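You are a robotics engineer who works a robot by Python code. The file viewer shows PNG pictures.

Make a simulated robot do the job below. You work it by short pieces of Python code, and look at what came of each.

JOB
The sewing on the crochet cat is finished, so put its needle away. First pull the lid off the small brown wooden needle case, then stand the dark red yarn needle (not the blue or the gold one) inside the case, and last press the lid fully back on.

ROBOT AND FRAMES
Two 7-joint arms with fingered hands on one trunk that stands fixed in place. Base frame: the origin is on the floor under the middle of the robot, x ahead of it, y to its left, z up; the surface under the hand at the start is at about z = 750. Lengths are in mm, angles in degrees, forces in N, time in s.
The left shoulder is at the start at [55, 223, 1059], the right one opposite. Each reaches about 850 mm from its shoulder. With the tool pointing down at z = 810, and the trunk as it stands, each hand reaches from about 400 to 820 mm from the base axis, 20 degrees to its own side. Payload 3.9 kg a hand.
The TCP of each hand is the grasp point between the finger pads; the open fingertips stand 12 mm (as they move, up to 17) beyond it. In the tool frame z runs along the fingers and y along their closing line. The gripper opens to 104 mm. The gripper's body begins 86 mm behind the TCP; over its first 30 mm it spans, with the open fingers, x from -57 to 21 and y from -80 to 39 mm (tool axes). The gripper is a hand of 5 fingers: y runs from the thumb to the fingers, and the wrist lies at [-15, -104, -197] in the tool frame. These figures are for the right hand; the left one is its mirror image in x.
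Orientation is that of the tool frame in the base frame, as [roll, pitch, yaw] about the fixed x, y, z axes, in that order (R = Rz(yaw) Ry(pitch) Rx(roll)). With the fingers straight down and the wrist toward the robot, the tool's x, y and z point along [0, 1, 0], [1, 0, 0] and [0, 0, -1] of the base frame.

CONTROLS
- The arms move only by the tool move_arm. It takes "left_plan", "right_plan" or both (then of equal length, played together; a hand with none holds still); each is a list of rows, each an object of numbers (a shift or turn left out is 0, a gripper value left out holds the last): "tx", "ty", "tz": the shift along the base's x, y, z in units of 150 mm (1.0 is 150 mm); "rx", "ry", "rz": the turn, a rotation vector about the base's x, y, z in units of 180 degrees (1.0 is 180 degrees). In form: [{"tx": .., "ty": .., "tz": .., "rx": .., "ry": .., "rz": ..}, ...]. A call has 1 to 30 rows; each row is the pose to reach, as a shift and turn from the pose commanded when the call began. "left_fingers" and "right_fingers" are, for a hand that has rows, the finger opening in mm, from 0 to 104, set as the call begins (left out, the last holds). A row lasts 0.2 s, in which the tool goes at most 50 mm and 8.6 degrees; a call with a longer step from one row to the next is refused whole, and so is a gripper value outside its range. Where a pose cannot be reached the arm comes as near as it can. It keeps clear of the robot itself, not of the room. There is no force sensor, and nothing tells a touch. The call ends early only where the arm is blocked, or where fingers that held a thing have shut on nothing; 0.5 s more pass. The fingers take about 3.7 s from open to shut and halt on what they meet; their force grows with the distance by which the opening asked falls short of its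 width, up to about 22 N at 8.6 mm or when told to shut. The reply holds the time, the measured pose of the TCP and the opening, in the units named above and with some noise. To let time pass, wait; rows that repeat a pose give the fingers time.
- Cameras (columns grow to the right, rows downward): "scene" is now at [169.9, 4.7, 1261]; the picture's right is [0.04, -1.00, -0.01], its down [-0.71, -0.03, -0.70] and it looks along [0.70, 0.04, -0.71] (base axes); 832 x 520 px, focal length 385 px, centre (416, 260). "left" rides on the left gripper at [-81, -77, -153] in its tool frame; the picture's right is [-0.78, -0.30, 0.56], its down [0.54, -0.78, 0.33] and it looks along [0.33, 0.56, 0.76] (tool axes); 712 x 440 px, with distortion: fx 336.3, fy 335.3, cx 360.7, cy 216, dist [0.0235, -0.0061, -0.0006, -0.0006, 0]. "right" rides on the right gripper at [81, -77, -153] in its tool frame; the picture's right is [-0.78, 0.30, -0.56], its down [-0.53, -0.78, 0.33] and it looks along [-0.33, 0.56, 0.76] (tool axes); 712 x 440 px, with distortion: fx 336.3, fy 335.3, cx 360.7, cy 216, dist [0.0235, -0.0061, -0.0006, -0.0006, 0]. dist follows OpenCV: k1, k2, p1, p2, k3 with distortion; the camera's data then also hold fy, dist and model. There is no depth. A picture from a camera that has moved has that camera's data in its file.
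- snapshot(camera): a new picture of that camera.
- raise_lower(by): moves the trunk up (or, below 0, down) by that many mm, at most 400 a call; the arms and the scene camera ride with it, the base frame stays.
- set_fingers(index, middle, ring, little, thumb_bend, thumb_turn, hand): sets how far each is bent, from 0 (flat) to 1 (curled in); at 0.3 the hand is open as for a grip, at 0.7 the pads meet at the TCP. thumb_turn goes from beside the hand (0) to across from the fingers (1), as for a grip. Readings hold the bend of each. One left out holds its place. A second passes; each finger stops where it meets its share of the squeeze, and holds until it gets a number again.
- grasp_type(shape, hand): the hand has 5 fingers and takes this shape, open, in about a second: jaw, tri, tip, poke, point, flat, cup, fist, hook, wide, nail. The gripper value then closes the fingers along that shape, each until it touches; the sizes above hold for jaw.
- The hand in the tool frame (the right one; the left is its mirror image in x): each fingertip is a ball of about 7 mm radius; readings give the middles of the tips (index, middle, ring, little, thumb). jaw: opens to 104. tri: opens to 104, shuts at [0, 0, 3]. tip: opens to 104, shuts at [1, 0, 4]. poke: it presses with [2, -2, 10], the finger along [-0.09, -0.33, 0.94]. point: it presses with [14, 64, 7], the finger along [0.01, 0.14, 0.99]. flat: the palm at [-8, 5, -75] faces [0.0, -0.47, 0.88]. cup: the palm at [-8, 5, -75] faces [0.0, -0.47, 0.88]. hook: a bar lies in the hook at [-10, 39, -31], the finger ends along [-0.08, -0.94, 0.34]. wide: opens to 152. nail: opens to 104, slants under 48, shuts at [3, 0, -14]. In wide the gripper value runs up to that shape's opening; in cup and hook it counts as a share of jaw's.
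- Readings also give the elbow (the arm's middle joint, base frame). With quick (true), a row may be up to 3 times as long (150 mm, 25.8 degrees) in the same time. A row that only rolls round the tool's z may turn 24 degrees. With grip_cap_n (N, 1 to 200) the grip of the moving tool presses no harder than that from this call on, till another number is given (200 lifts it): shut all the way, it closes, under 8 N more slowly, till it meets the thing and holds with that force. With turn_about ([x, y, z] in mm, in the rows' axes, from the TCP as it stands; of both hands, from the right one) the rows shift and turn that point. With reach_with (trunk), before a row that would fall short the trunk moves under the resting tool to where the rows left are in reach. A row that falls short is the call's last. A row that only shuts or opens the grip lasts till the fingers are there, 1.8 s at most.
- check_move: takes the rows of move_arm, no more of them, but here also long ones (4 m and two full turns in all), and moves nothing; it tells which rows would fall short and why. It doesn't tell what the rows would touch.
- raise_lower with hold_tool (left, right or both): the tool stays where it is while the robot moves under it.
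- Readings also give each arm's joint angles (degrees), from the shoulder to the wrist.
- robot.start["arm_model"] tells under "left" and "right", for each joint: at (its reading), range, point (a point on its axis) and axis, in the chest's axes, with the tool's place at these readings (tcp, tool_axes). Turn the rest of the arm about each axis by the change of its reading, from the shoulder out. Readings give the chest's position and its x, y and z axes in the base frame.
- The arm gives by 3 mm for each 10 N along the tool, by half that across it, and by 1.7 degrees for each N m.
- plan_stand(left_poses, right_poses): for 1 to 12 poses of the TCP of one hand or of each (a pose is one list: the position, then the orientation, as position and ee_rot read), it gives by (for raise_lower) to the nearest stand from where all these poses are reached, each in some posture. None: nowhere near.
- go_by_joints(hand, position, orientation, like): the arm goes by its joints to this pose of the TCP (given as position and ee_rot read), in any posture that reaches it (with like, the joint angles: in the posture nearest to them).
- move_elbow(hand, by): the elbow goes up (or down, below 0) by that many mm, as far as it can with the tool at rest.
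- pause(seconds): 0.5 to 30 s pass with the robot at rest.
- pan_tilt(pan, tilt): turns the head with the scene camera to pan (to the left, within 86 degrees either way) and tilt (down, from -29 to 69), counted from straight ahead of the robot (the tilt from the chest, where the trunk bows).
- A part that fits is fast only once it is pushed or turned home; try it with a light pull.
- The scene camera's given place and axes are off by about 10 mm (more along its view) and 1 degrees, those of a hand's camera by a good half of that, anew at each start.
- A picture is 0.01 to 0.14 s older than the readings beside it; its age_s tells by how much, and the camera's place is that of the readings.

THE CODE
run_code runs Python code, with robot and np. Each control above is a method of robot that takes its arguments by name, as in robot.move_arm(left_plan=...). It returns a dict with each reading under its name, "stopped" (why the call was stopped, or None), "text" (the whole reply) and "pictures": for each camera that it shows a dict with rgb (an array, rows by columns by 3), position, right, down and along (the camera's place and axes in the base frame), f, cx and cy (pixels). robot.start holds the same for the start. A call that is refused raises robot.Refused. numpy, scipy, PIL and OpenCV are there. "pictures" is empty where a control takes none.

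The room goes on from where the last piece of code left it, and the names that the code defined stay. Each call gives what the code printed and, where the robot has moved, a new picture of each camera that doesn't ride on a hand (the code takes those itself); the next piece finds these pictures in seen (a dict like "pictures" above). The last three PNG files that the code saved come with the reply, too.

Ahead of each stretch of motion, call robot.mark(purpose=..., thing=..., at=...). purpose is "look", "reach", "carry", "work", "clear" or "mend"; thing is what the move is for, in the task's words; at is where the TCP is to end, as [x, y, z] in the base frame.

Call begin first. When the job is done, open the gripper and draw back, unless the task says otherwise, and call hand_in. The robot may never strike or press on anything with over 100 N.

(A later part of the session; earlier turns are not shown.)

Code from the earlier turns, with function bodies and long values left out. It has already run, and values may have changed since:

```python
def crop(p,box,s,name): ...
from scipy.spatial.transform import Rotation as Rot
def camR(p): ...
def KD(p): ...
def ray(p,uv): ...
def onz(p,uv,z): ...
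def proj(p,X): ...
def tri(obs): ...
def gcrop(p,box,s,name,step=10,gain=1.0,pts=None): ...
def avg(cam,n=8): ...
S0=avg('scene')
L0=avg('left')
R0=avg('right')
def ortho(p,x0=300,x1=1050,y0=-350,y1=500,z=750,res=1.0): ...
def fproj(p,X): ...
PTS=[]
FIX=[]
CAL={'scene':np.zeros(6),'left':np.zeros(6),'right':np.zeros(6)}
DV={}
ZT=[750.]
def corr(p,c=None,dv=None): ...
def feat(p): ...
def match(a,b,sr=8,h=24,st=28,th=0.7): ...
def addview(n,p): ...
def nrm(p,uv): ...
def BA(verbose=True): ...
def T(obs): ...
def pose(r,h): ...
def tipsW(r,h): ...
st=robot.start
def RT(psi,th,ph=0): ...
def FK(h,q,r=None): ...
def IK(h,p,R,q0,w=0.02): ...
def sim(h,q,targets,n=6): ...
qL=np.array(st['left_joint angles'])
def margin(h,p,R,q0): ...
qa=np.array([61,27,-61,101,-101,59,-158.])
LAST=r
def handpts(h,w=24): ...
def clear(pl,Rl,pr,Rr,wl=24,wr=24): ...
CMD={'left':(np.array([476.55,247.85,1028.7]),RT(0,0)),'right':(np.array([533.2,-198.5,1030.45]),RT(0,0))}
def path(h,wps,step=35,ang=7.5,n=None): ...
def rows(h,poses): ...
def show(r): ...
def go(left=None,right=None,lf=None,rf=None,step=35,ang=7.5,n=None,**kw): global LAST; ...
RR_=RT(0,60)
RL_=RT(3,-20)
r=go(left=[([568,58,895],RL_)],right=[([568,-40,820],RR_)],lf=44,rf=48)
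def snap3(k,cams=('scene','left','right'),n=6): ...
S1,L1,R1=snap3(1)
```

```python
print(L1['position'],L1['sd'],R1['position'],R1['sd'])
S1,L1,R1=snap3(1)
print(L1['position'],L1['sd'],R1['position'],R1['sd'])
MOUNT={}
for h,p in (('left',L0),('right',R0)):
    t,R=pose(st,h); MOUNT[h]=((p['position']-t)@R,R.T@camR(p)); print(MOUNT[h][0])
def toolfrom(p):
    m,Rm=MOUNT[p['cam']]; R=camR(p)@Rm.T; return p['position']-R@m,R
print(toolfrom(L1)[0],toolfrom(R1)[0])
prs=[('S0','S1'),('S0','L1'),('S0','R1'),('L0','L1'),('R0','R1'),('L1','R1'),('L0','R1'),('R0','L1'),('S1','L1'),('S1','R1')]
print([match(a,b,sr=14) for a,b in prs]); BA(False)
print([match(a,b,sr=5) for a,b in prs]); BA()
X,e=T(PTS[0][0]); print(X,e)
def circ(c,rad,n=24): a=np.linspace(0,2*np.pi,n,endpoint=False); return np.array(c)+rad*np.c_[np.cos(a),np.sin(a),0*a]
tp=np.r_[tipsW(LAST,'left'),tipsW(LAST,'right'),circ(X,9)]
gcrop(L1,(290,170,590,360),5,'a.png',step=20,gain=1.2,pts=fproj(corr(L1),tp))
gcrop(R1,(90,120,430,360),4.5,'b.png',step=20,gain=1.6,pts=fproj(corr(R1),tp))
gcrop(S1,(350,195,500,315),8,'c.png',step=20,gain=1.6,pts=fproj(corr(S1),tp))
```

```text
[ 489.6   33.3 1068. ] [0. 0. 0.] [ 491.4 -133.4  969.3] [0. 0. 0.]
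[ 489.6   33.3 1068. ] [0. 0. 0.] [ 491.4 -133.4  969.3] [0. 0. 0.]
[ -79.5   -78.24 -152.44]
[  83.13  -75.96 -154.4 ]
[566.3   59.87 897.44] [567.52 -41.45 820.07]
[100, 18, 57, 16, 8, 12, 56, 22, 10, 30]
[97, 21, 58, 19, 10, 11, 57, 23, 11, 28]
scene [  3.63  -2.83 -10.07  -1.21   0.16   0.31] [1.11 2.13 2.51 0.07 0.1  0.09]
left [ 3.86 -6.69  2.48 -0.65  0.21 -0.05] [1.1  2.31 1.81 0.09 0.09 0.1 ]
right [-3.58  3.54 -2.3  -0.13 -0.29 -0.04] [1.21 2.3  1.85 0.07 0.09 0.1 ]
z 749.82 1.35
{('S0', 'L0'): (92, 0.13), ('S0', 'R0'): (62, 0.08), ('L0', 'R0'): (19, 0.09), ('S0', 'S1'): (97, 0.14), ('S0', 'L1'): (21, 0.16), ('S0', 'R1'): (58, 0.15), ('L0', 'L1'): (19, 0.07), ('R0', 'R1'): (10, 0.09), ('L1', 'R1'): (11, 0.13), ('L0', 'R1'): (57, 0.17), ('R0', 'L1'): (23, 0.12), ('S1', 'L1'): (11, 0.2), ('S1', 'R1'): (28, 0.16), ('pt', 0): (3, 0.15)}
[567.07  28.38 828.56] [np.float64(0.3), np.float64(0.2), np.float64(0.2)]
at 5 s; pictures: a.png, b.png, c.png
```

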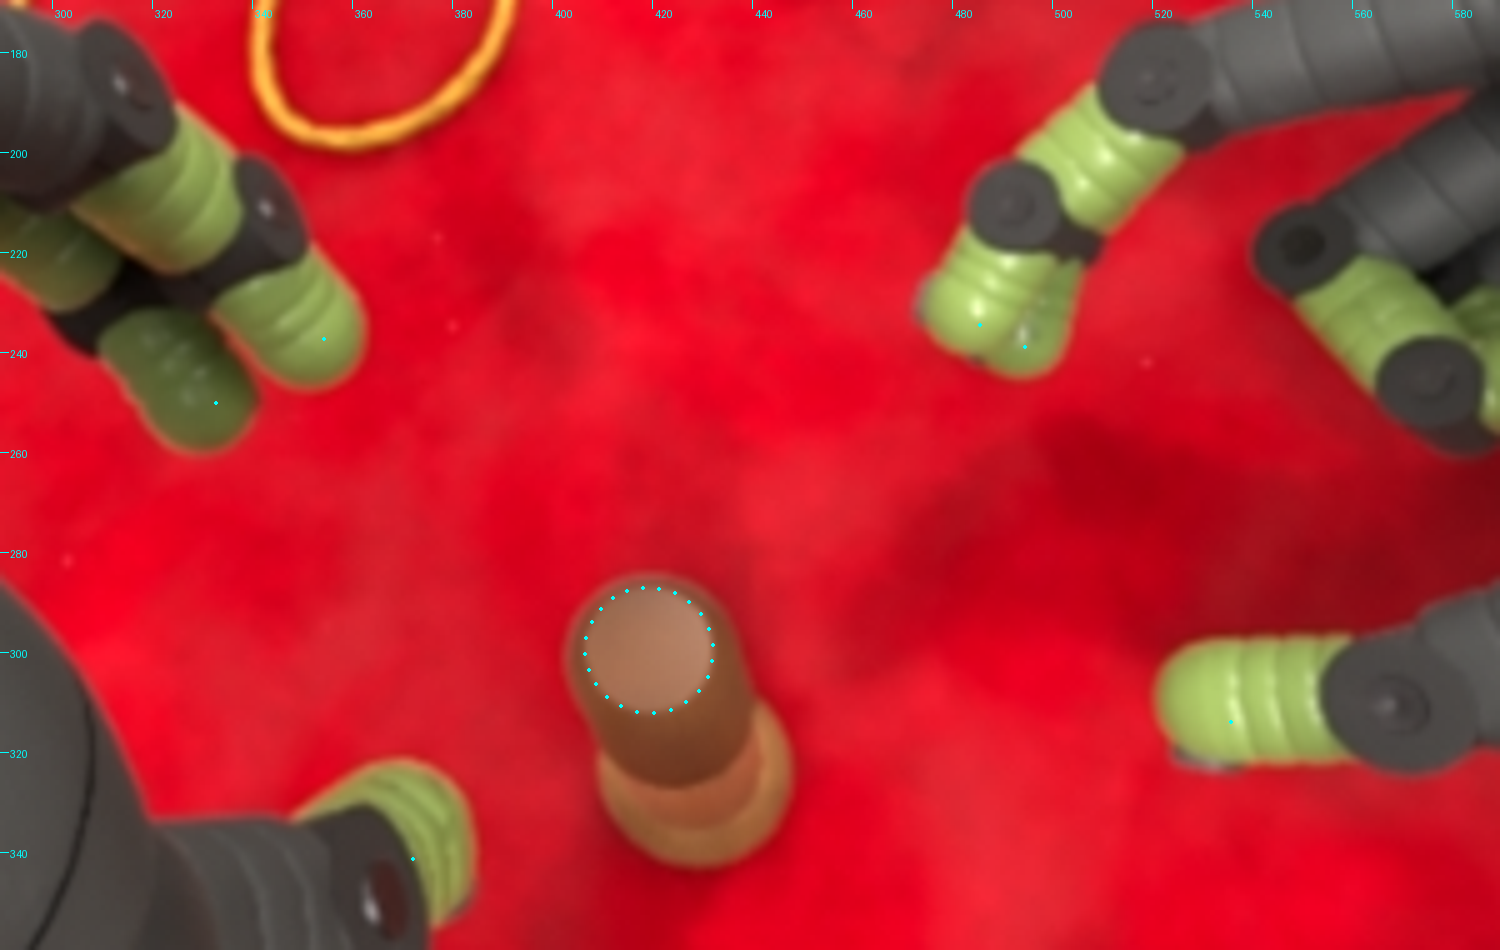

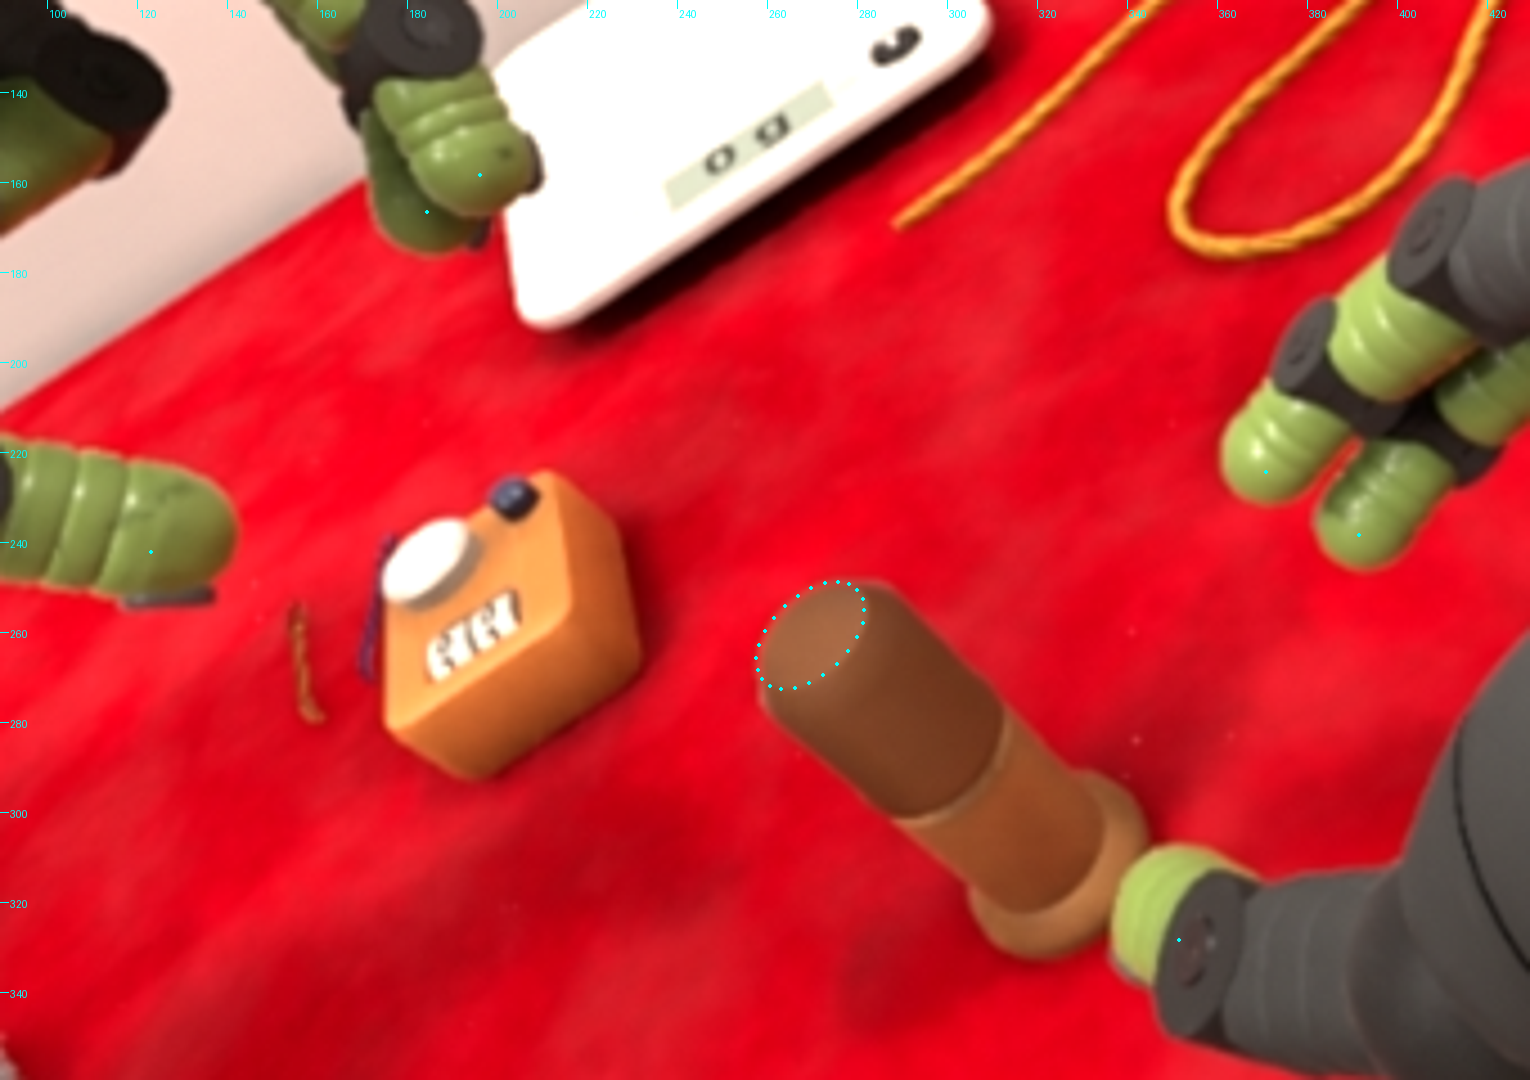

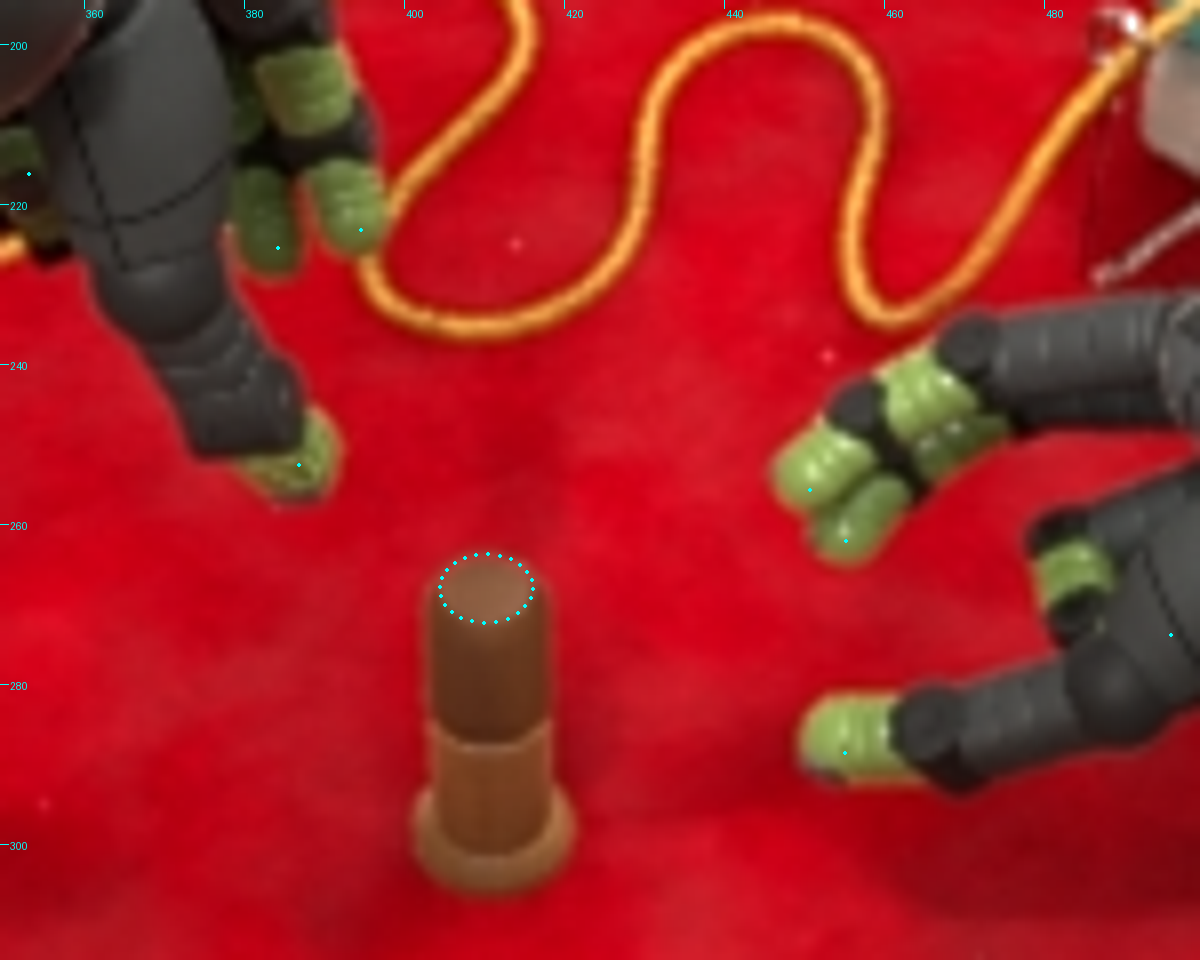

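```python
tl=tipsW(LAST,'left');tr=tipsW(LAST,'right')
FIX[:]=[('L1',tl[0],(351.3,235.8),1.5),('L1',tl[1],(330.3,249),1.5),('L1',tr[0],(482.3,232.3),1.5),('L1',tr[1],(493.8,237),1.5),('L1',tr[4],(533.5,309.5),2),
('R1',tr[0],(371.5,220.3),1.5),('R1',tr[1],(392.5,235.5),1.5),('R1',tl[0],(194,154),2),('R1',tl[4],(126,237),2.5),
('S1',tl[0],(393.5,222),1),('S1',tl[1],(383.5,224.7),1),('S1',tr[0],(450.5,254),1),('S1',tr[1],(455,260.8),1),('S1',tr[4],(455,287),1)]
BA()
X,e=T(PTS[0][0]); print(X,e); CASE=X.copy()
def cc(z,rad,c=None,n=24): c=CASE if c is None else c; return circ([c[0],c[1],z],rad,n)
tp=np.r_[cc(X[2],9),cc(X[2]-3,12),cc(793,12),cc(758,12.3),cc(752,17.3)]
gcrop(R1,(240,235,370,345),9,'a.png',step=20,gain=1.8,pts=fproj(corr(R1),tp))
gcrop(L1,(385,275,465,355),10,'b.png',step=20,gain=1.3,pts=fproj(corr(L1),tp))
print({k:v.round(2) for k,v in DV.items()})
```

```text
scene [  4.09  -1.14 -11.33  -1.22   0.17   0.33] [0.96 0.66 1.2  0.07 0.1  0.09]
left [ 5.08 -5.36  1.5  -0.67  0.21 -0.01] [0.62 0.55 0.73 0.09 0.09 0.1 ]
right [-3.68  5.56 -3.18 -0.13 -0.29 -0.02] [0.58 0.54 0.75 0.07 0.08 0.1 ]
z 749.36 0.72
{('S0', 'L0'): (92, 0.13), ('S0', 'R0'): (62, 0.09), ('L0', 'R0'): (19, 0.08), ('S0', 'S1'): (97, 0.14), ('S0', 'L1'): (21, 0.16), ('S0', 'R1'): (58, 0.15), ('L0', 'L1'): (19, 0.07), ('R0', 'R1'): (10, 0.11), ('L1', 'R1'): (11, 0.12), ('L0', 'R1'): (57, 0.18), ('R0', 'L1'): (23, 0.11), ('S1', 'L1'): (11, 0.22), ('S1', 'R1'): (28, 0.15), ('pt', 0): (3, 0.16), ('fix', 0): (1, 1.11), ('fix', 1): (1, 1.08), ('fix', 2): (1, 0.59), ('fix', 3): (1, 0.78), ('fix', 4): (1, 0.9), ('fix', 5): (1, 0.84), ('fix', 6): (1, 0.71), ('fix', 7): (1, 2.14), ('fix', 8): (1, 1.36), ('fix', 9): (1, 0.47), ('fix', 10): (1, 0.39), ('fix', 11): (1, 0.37), ('fix', 12): (1, 0.14), ('fix',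 13): (1, 0.3)}
[564.99  27.79 828.13] [np.float64(0.3), np.float64(0.2), np.float64(0.3)]
{'S0': array([-0.13,  0.  , -0.04, -0.01,  0.01,  0.  ]), 'L0': array([ 0.04, -0.05,  0.16, -0.03,  0.01, -0.  ]), 'R0': array([-0.22,  0.2 ,  0.05, -0.02, -0.07, -0.03]), 'S1': array([ 0.14, -0.01,  0.03, -0.  , -0.01, -0.  ]), 'L1': array([ 0.01, -0.01, -0.16,  0.02,  0.  ,  0.  ]), 'R1': array([ 0.18, -0.15, -0.06,  0.02,  0.06,  0.03])}
at 5 s; pictures: a.png, b.png
```

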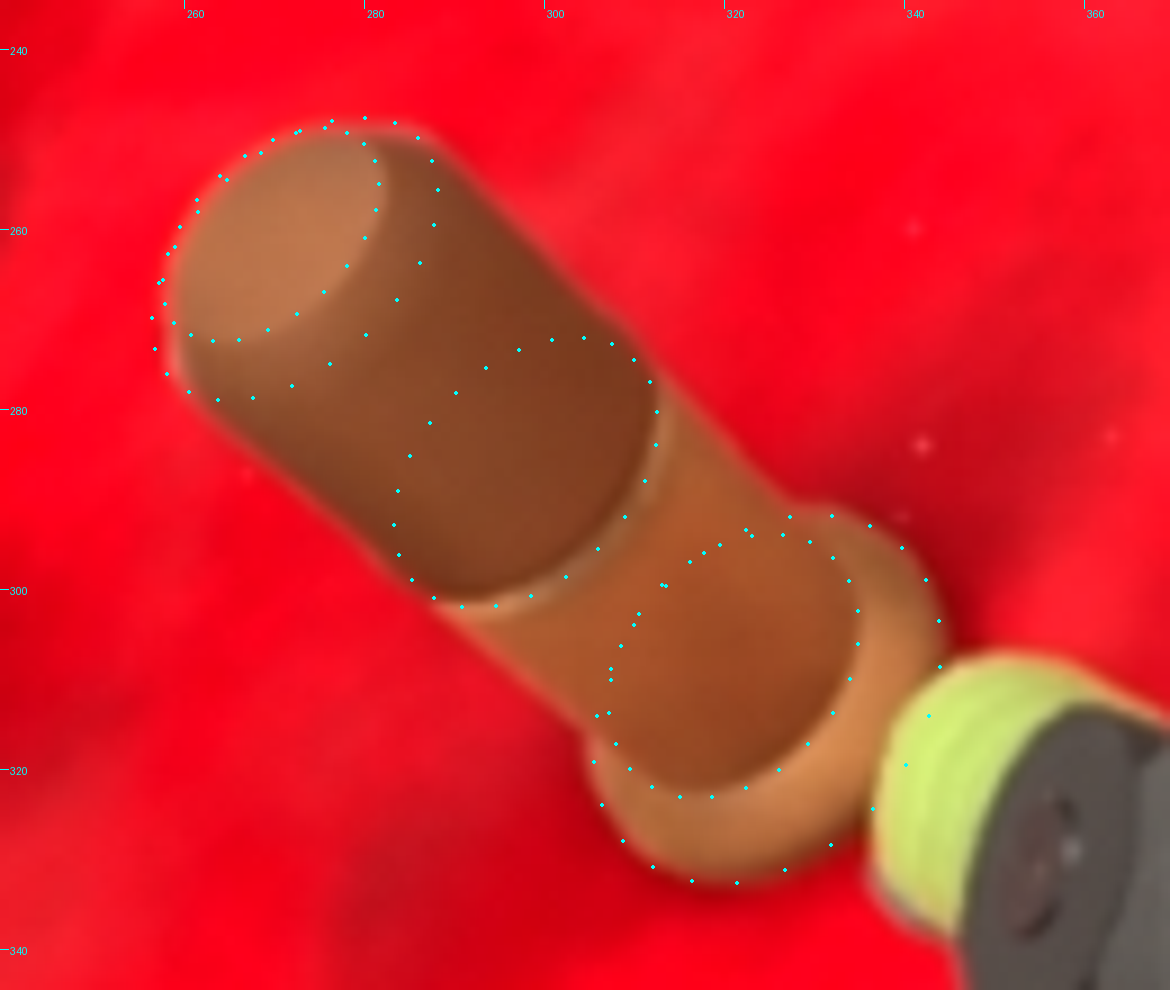

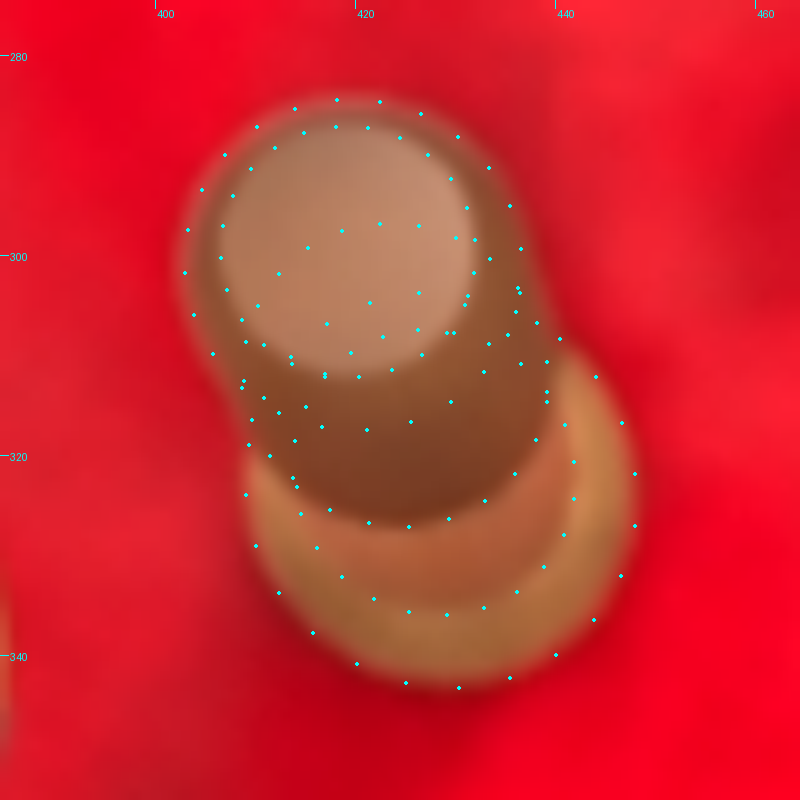

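```python
robot.mark(purpose='reach',thing='needle case body',at=[565,25,778.5])
r=go(left=[([565,33,848],RL_)],right=[([565,25,778.5],RR_)],step=18)
S2,L2,R2=snap3(2)
print(tipsW(r,'right')[[0,1,4]],tipsW(r,'left')[[0,1,4]],toolfrom(L2)[0],toolfrom(R2)[0],r['right_elbow'])
tp=np.r_[cc(CASE[2],9),cc(793,12)]
gcrop(L2,(250,140,600,400),4,'a.png',step=20,gain=1.2,pts=fproj(corr(L2),tp))
gcrop(R2,(150,120,500,380),4,'b.png',step=20,gain=1.6,pts=fproj(corr(R2),tp))
```

```text
t 6.5 stopped None chest [16.7, -0.7, 1063.0]
left [562.9  34.1 847.7] dp [-2.1  1.1 -0.3] dR [-0.1   0.09 -0.13] w 45.1 q [68.1, 26.9, -55.4, 105.6, 39.3, -82.3, 70.7]
right [563.3  26.1 779.8] dp [-1.7  1.1  1.3] dR [-0.2  0.  -0. ] w 47.0 q [47.7, 29.3, -52.8, 96.3, -132.4, 32.2, -109.4]
["left joints allow a turn about the tool's z of: [200.0, -120.0]", "right joints allow a turn about the tool's z of: [160.0, -20.0]"]
[[594.1   33.76 785.41]
 [594.4   25.45 770.34]
 [531.9   28.16 778.37]] [[592.15  25.75 846.77]
 [591.27  41.27 842.68]
 [532.57  31.88 845.24]] [563.37  33.41 849.11] [563.21  28.27 777.7 ] [250.0, -367.6, 838.2]
at 7 s; pictures: scene, a.png, b.png
```

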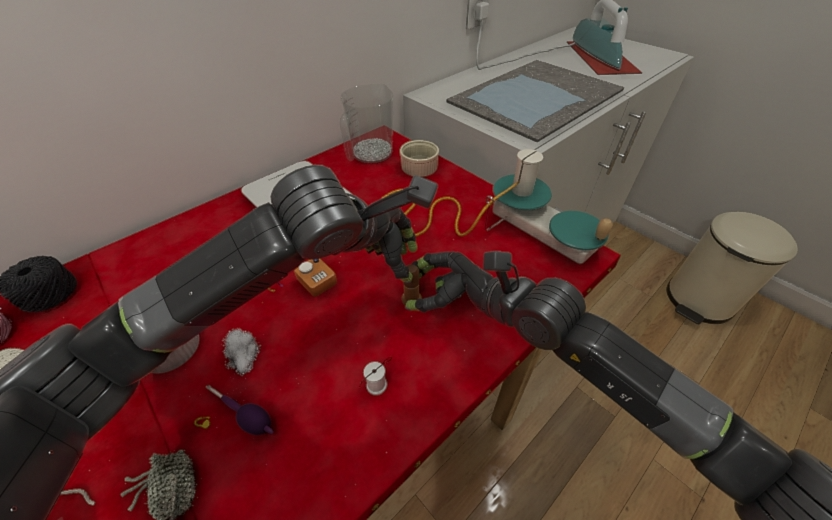

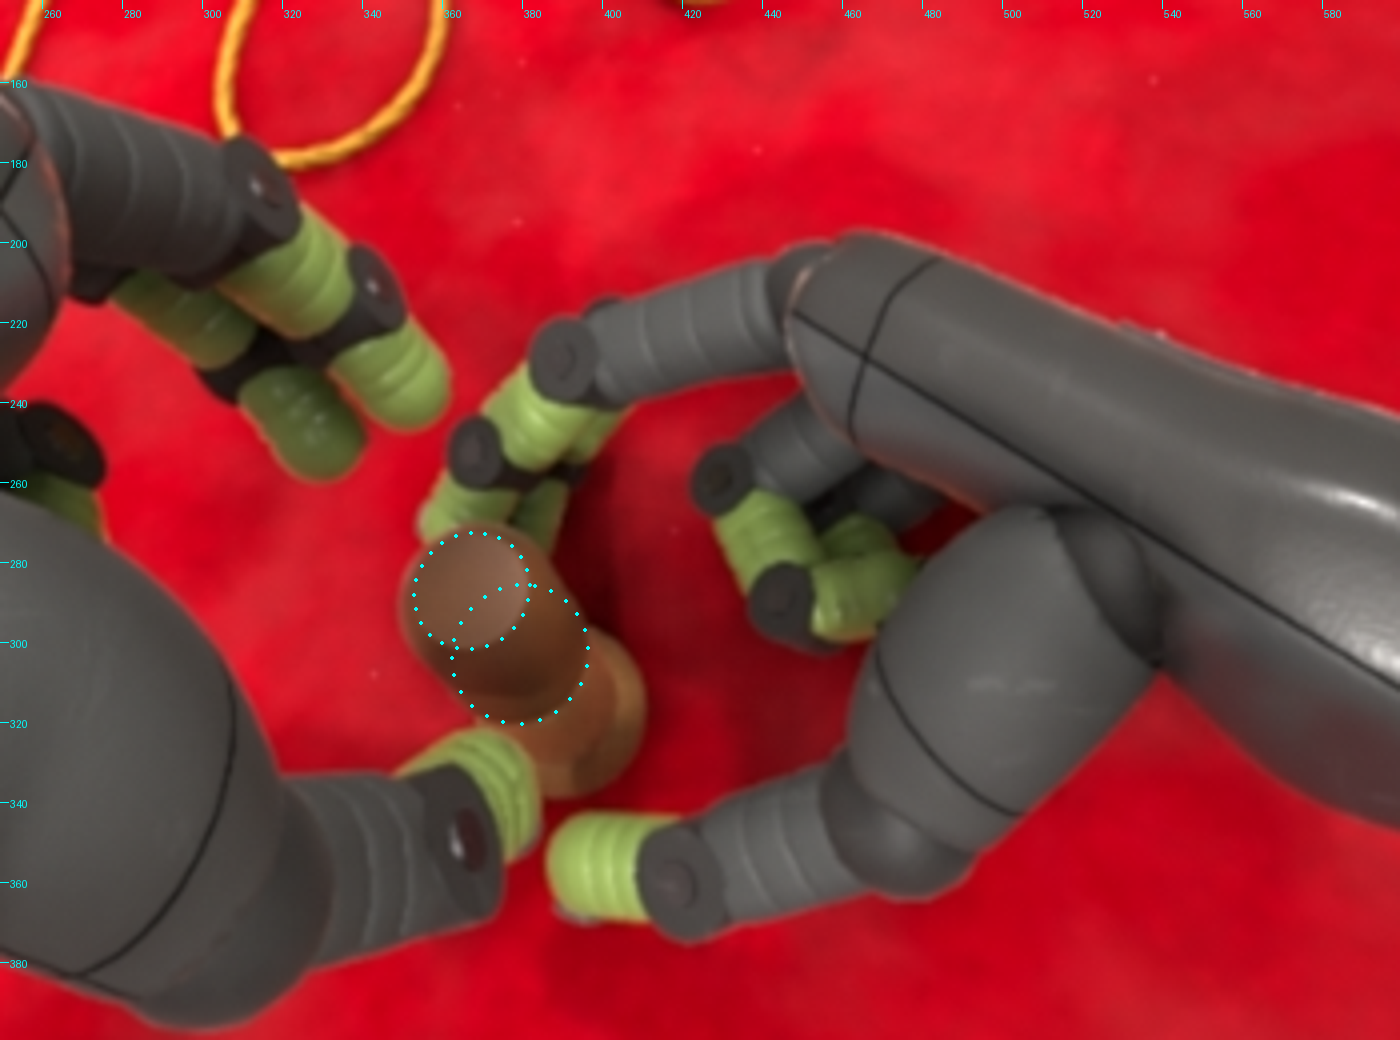

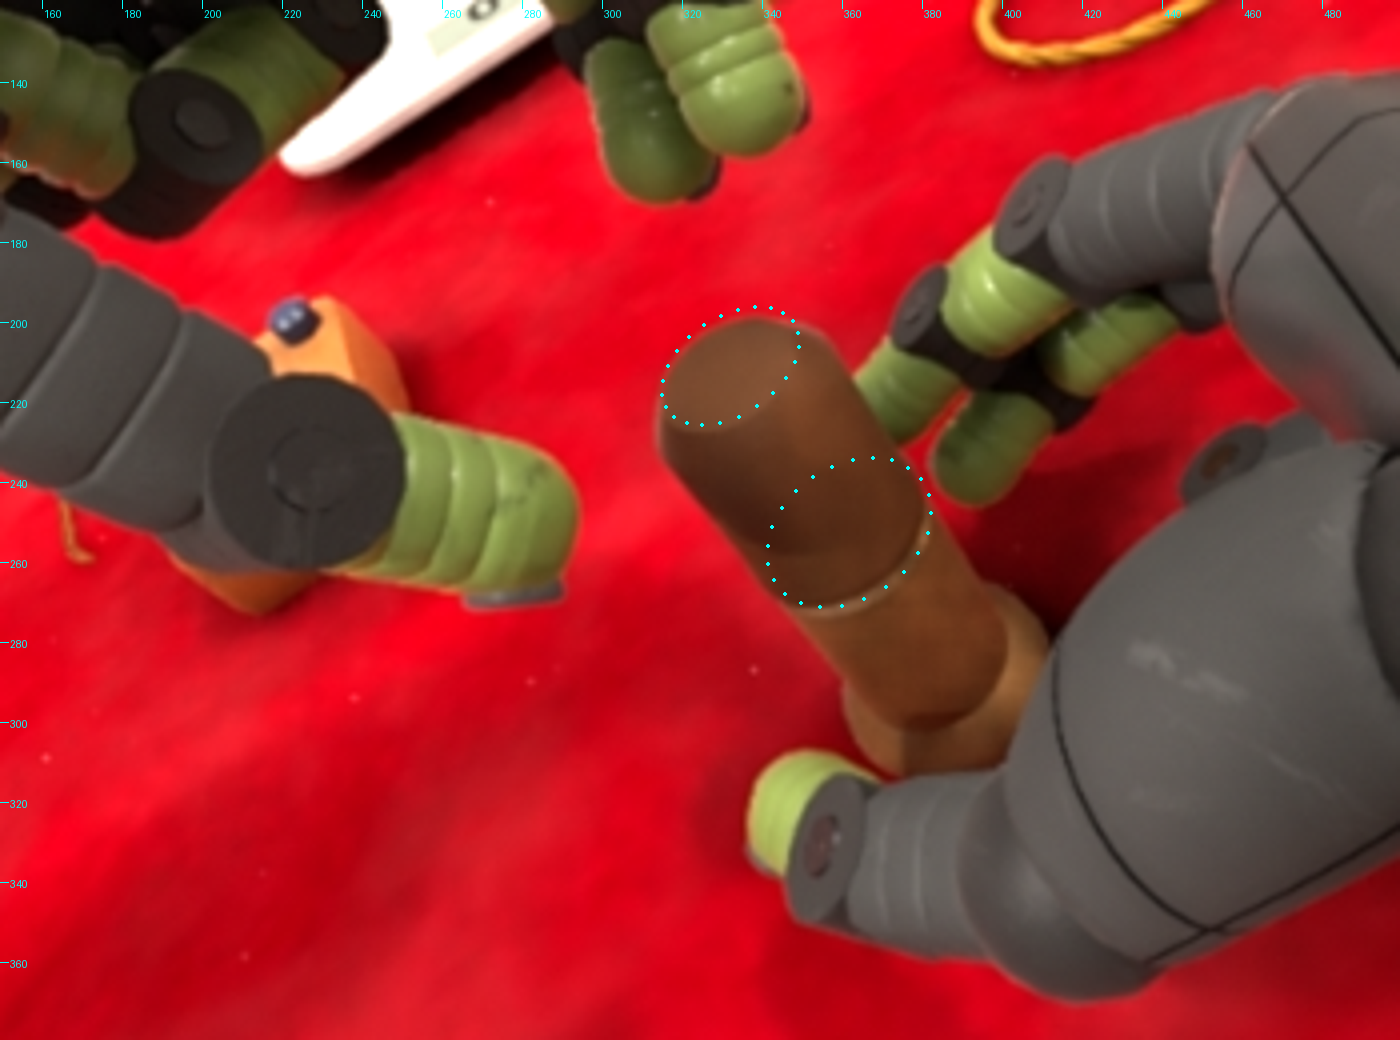

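```python
for h,ps,m in (('left',[L0,L1,L2],[-81,-77,-153.]),('right',[R0,R1,R2],[81,-77,-153.])):
    L0['r']=R0['r']=S0['r']=st
    Rs=Rot.from_matrix([pose(p['r'],h)[1].T@camR(p) for p in ps]); MOUNT[h]=(np.array(m),Rs.mean().as_matrix())
    print(np.degrees((Rs*Rs.mean().inv()).as_rotvec()), [toolfrom(p)[0]-pose(p['r'],h)[0] for p in ps])
def tipsC(p):
    t,R=toolfrom(p); return t+np.array(p['r'][p['cam']+'_fingertips'])@R.T
tl=tipsC(L1);tr=tipsC(R1)
Xs=[tl[0],tl[1],tr[0],tr[1],tr[4],tr[0],tr[1],tl[0],tl[4],tl[0],tl[1],tr[0],tr[1],tr[4]]
FIX[:]=[(f[0],x,f[2],f[3]) for f,x in zip(FIX,Xs)]
print([match(a,b,sr=5) for a,b in [('S0','L2'),('S0','R2'),('L0','R2'),('R0','L2'),('L1','L2'),('R1','R2'),('S0','S2')]])
PTS[0]=(PTS[0][0]+[('L1',(419.2,299.2)),('R1',(270.5,260.7)),('L2',(367.3,287)),('R2',(332,212.8))],0.5)
BA(False); print(CAL,ZT)
CASE,e=T(PTS[0][0]); print(CASE,e)
print(tipsC(R2)[[0,1,4]],tipsC(L2)[[0,1,4]],toolfrom(R2)[0],toolfrom(L2)[0])
```

```text
[[ 0.04 -0.07  0.06]
 [-0.01  0.04 -0.09]
 [-0.03  0.03  0.03]] [array([-1.26,  1.23, -0.71]), array([-0.61,  0.81,  0.05]), array([-0.83,  0.15,  0.32])]
[[ 0.01 -0.07 -0.01]
 [-0.03  0.07 -0.04]
 [ 0.03 -0.    0.05]] [array([1.04, 1.97, 1.48]), array([1.45, 0.96, 1.92]), array([0.95, 1.88, 0.35])]
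[27, 20, 27, 29, 21, 30, 90]
{'scene': array([  3.45,  -2.07, -10.87,  -1.21,   0.13,   0.28]), 'left': array([ 3.98, -5.68,  1.87, -0.67,  0.21, -0.07]), 'right': array([-3.95,  4.22, -3.22, -0.11, -0.34, -0.06])} [np.float64(749.8690332293628)]
[566.05  28.71 828.04] [np.float64(0.1), np.float64(0.3), np.float64(0.5), np.float64(0.0), np.float64(0.1), np.float64(0.2), np.float64(0.2)]
[[595.06  35.63 785.72]
 [595.34  27.33 770.65]
 [532.85  30.04 778.75]] [[591.32  25.89 847.1 ]
 [590.44  41.41 843.02]
 [531.74  32.04 845.54]] [564.25  27.98 780.15] [562.07  34.25 848.02]
at 7 s; pictures: none, as the robot has not moved
```

```python
def rel(h,d,R=None): return (CMD[h][0]+np.array(d,float), CMD[h][1] if R is None else R)
def play(left=None,right=None,lf=None,rf=None,**kw):
    global LAST
    W={h:w for h,w in (('left',left),('right',right)) if w is not None}
    a={h+'_plan':rows(h,W[h]) for h in W}
    if lf is not None:a['left_fingers']=lf
    if rf is not None:a['right_fingers']=rf
    r=robot.move_arm(**a,**kw); LAST=r
    for h in W: CMD[h]=(np.array(W[h][-1][0],float),W[h][-1][1])
    show(r); return r
robot.mark(purpose='reach',thing='needle case body (right hand) and lid (left hand)',at=[567,30,821])
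a=rel('right',[2,-2,-1.3])
r=play(right=[a]*7,left=[rel('left',d) for d in [(2,-2,-2),(4,-3.7,-6),(4.5,-4,-11),(4.5,-4,-16),(4.5,-4,-21),(4.5,-4,-25),(4.5,-4,-27)]],rf=0,lf=38)
S3,L3,R3=snap3(3)
print(tipsC(R3)[[0,1,4]],tipsC(L3)[[0,1,4]],toolfrom(R3)[0],toolfrom(L3)[0])
tp=np.r_[cc(CASE[2],9),cc(793,12)]
gcrop(L3,(250,140,600,400),4,'a.png',step=20,gain=1.2,pts=fproj(corr(L3),tp))
gcrop(R3,(150,120,500,380),4,'b.png',step=20,gain=1.6,pts=fproj(corr(R3),tp))
```

```text
t 8.5 stopped None chest [16.6, -0.7, 1063.0]
left [566.6  29.6 822.3] dp [-2.9  0.6  1.3] dR [-0.1  -0.01 -0.2 ] w 37.2 q [65.6, 26.3, -56.6, 103.5, 36.6, -79.1, 70.3]
right [566.8  23.3 779.7] dp [-0.2  0.3  2.5] dR [-0.2  0.  -0. ] w 18.1 q [48.1, 29.5, -53.1, 95.6, -131.4, 31.6, -110.2]
["left joints allow a turn about the tool's z of: [200.0, -130.0]", "right joints allow a turn about the tool's z of: [160.0, -10.0]"]
[[582.48  32.09 784.83]
 [580.91  22.92 770.27]
 [550.1   25.92 779.1 ]] [[592.64  22.5  819.84]
 [592.26  38.08 814.68]
 [538.8   27.89 818.98]] [566.9   24.43 780.47] [566.11  30.48 821.7 ]
at 8 s; pictures: scene, a.png, b.png
```

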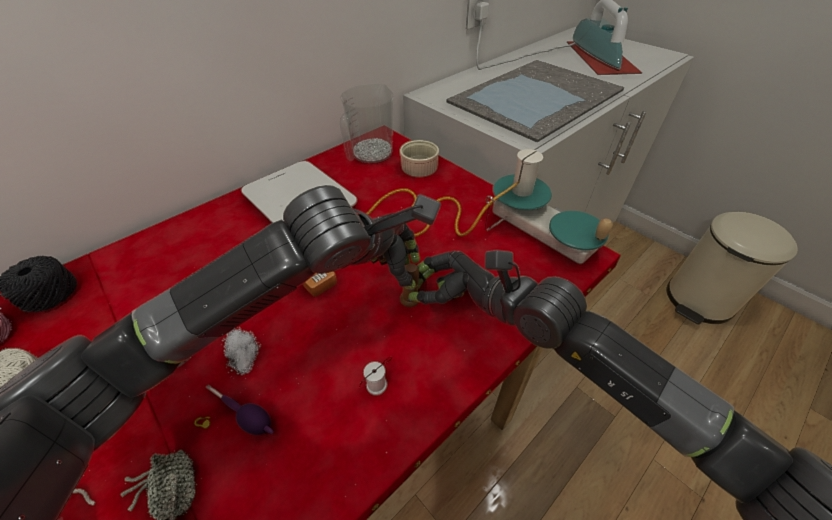

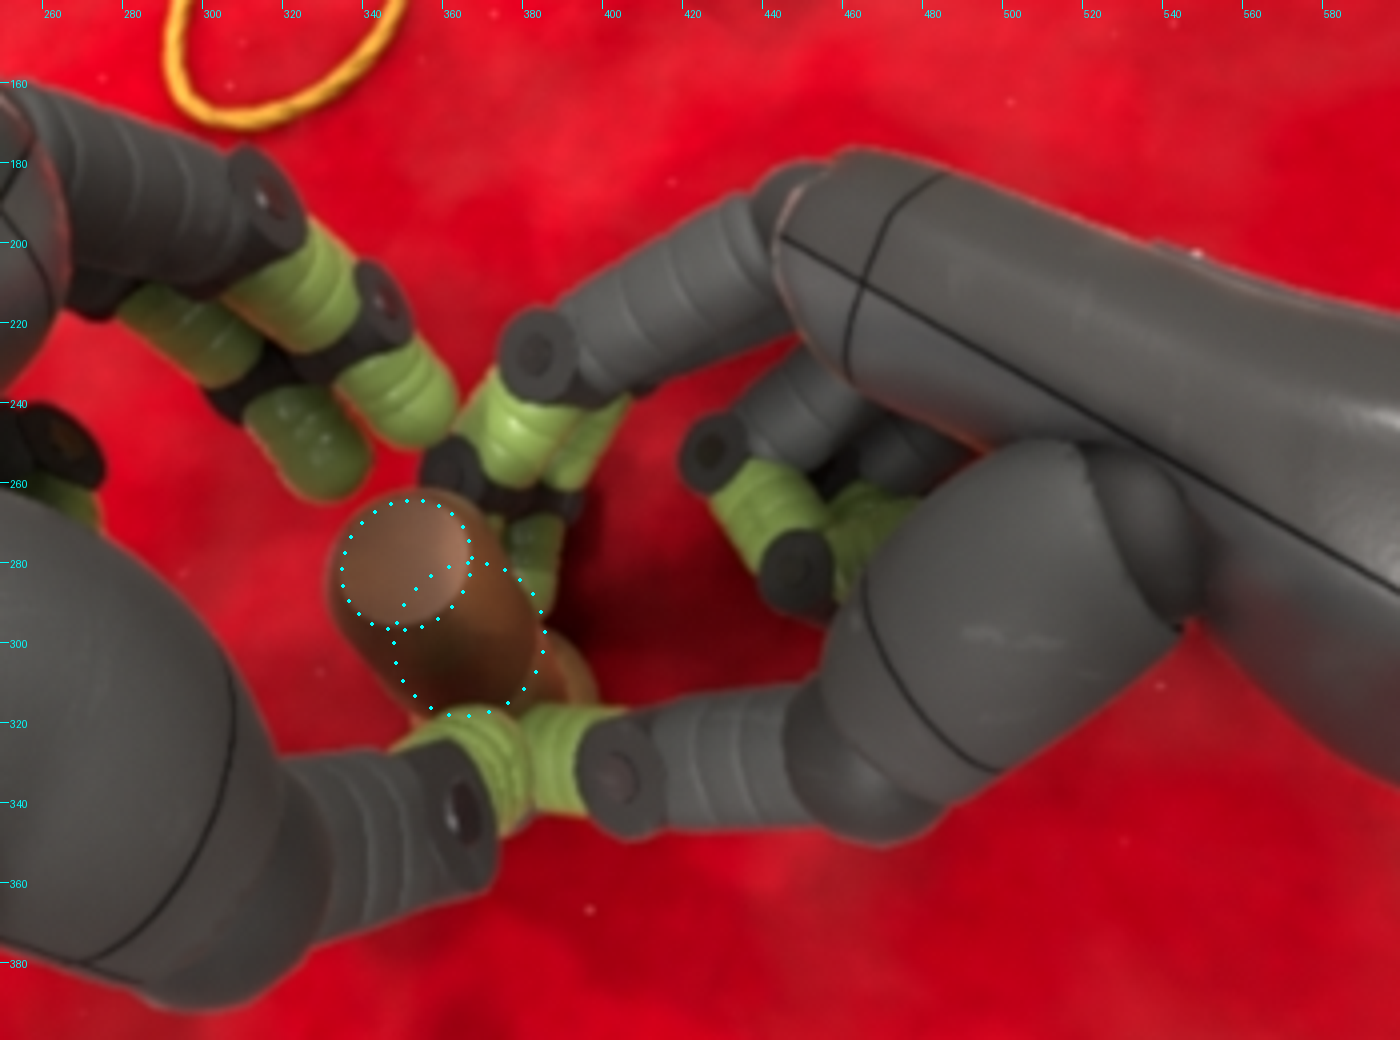

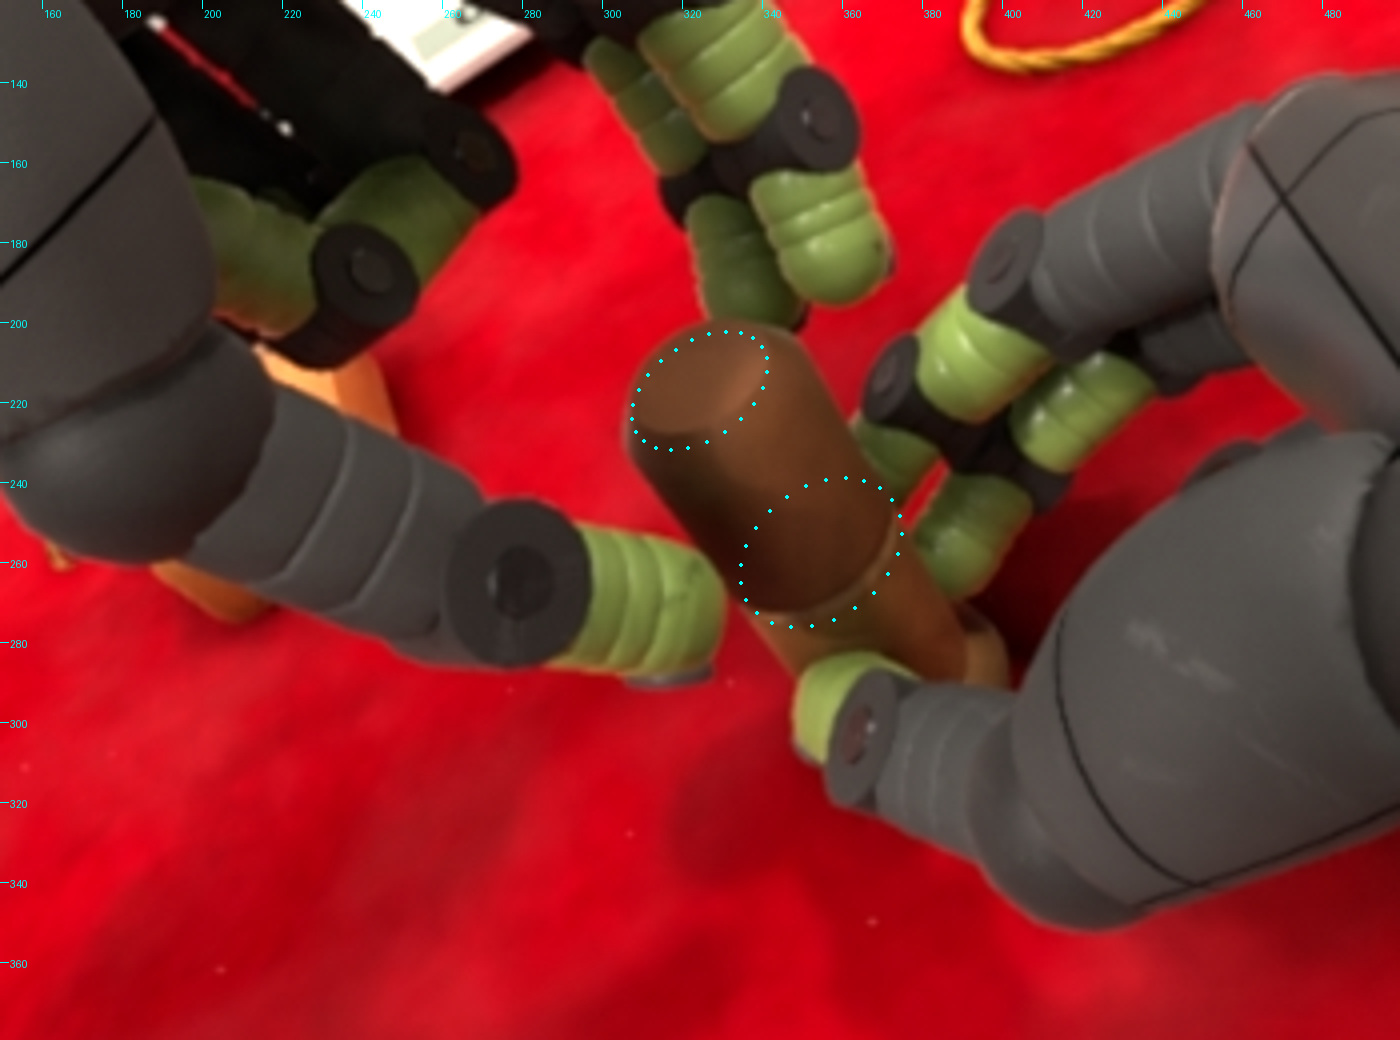

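```python
print([match(a,b,sr=5) for a,b in [('S0','L3'),('S0','R3'),('L2','L3'),('R2','R3')]]); BA(False); print(DV['L3'],DV['R3'])
CASE,e=T(PTS[0][0])
X,e=T([('L3',(350.6,279.6)),('R3',(324.6,213.2))]); print(X,e,CASE)
tp=np.r_[circ(X,9),circ(X-[0,0,35],12),circ(X-[0,0,76],17.3)]
gcrop(L3,(315,245,425,345),9,'a.png',step=10,gain=1.5,pts=fproj(corr(L3),tp))
gcrop(R3,(290,185,420,315),8,'b.png',step=10,gain=2,pts=fproj(corr(R3),tp))
gcrop(S3,(385,245,455,320),12,'c.png',step=10,gain=2,pts=fproj(corr(S3),tp))
print(LAST['right_fingertips'])
```

```text
[21, 35, 37, 42]
[-0.13 -0.3   0.33  0.04  0.02  0.02] [-0.08  0.32  0.49  0.05  0.07  0.1 ]
[567.12  28.47 828.86] [np.float64(0.1), np.float64(0.1)] [565.99  28.67 828.21]
[[7.6, 15.6, 4.4], [-9.6, 14.0, 3.8], [-25.1, -6.5, -60.1], [-36.4, -8.0, -64.8], [-0.4, -16.8, 2.0]]
at 8 s; pictures: a.png, b.png, c.png
```

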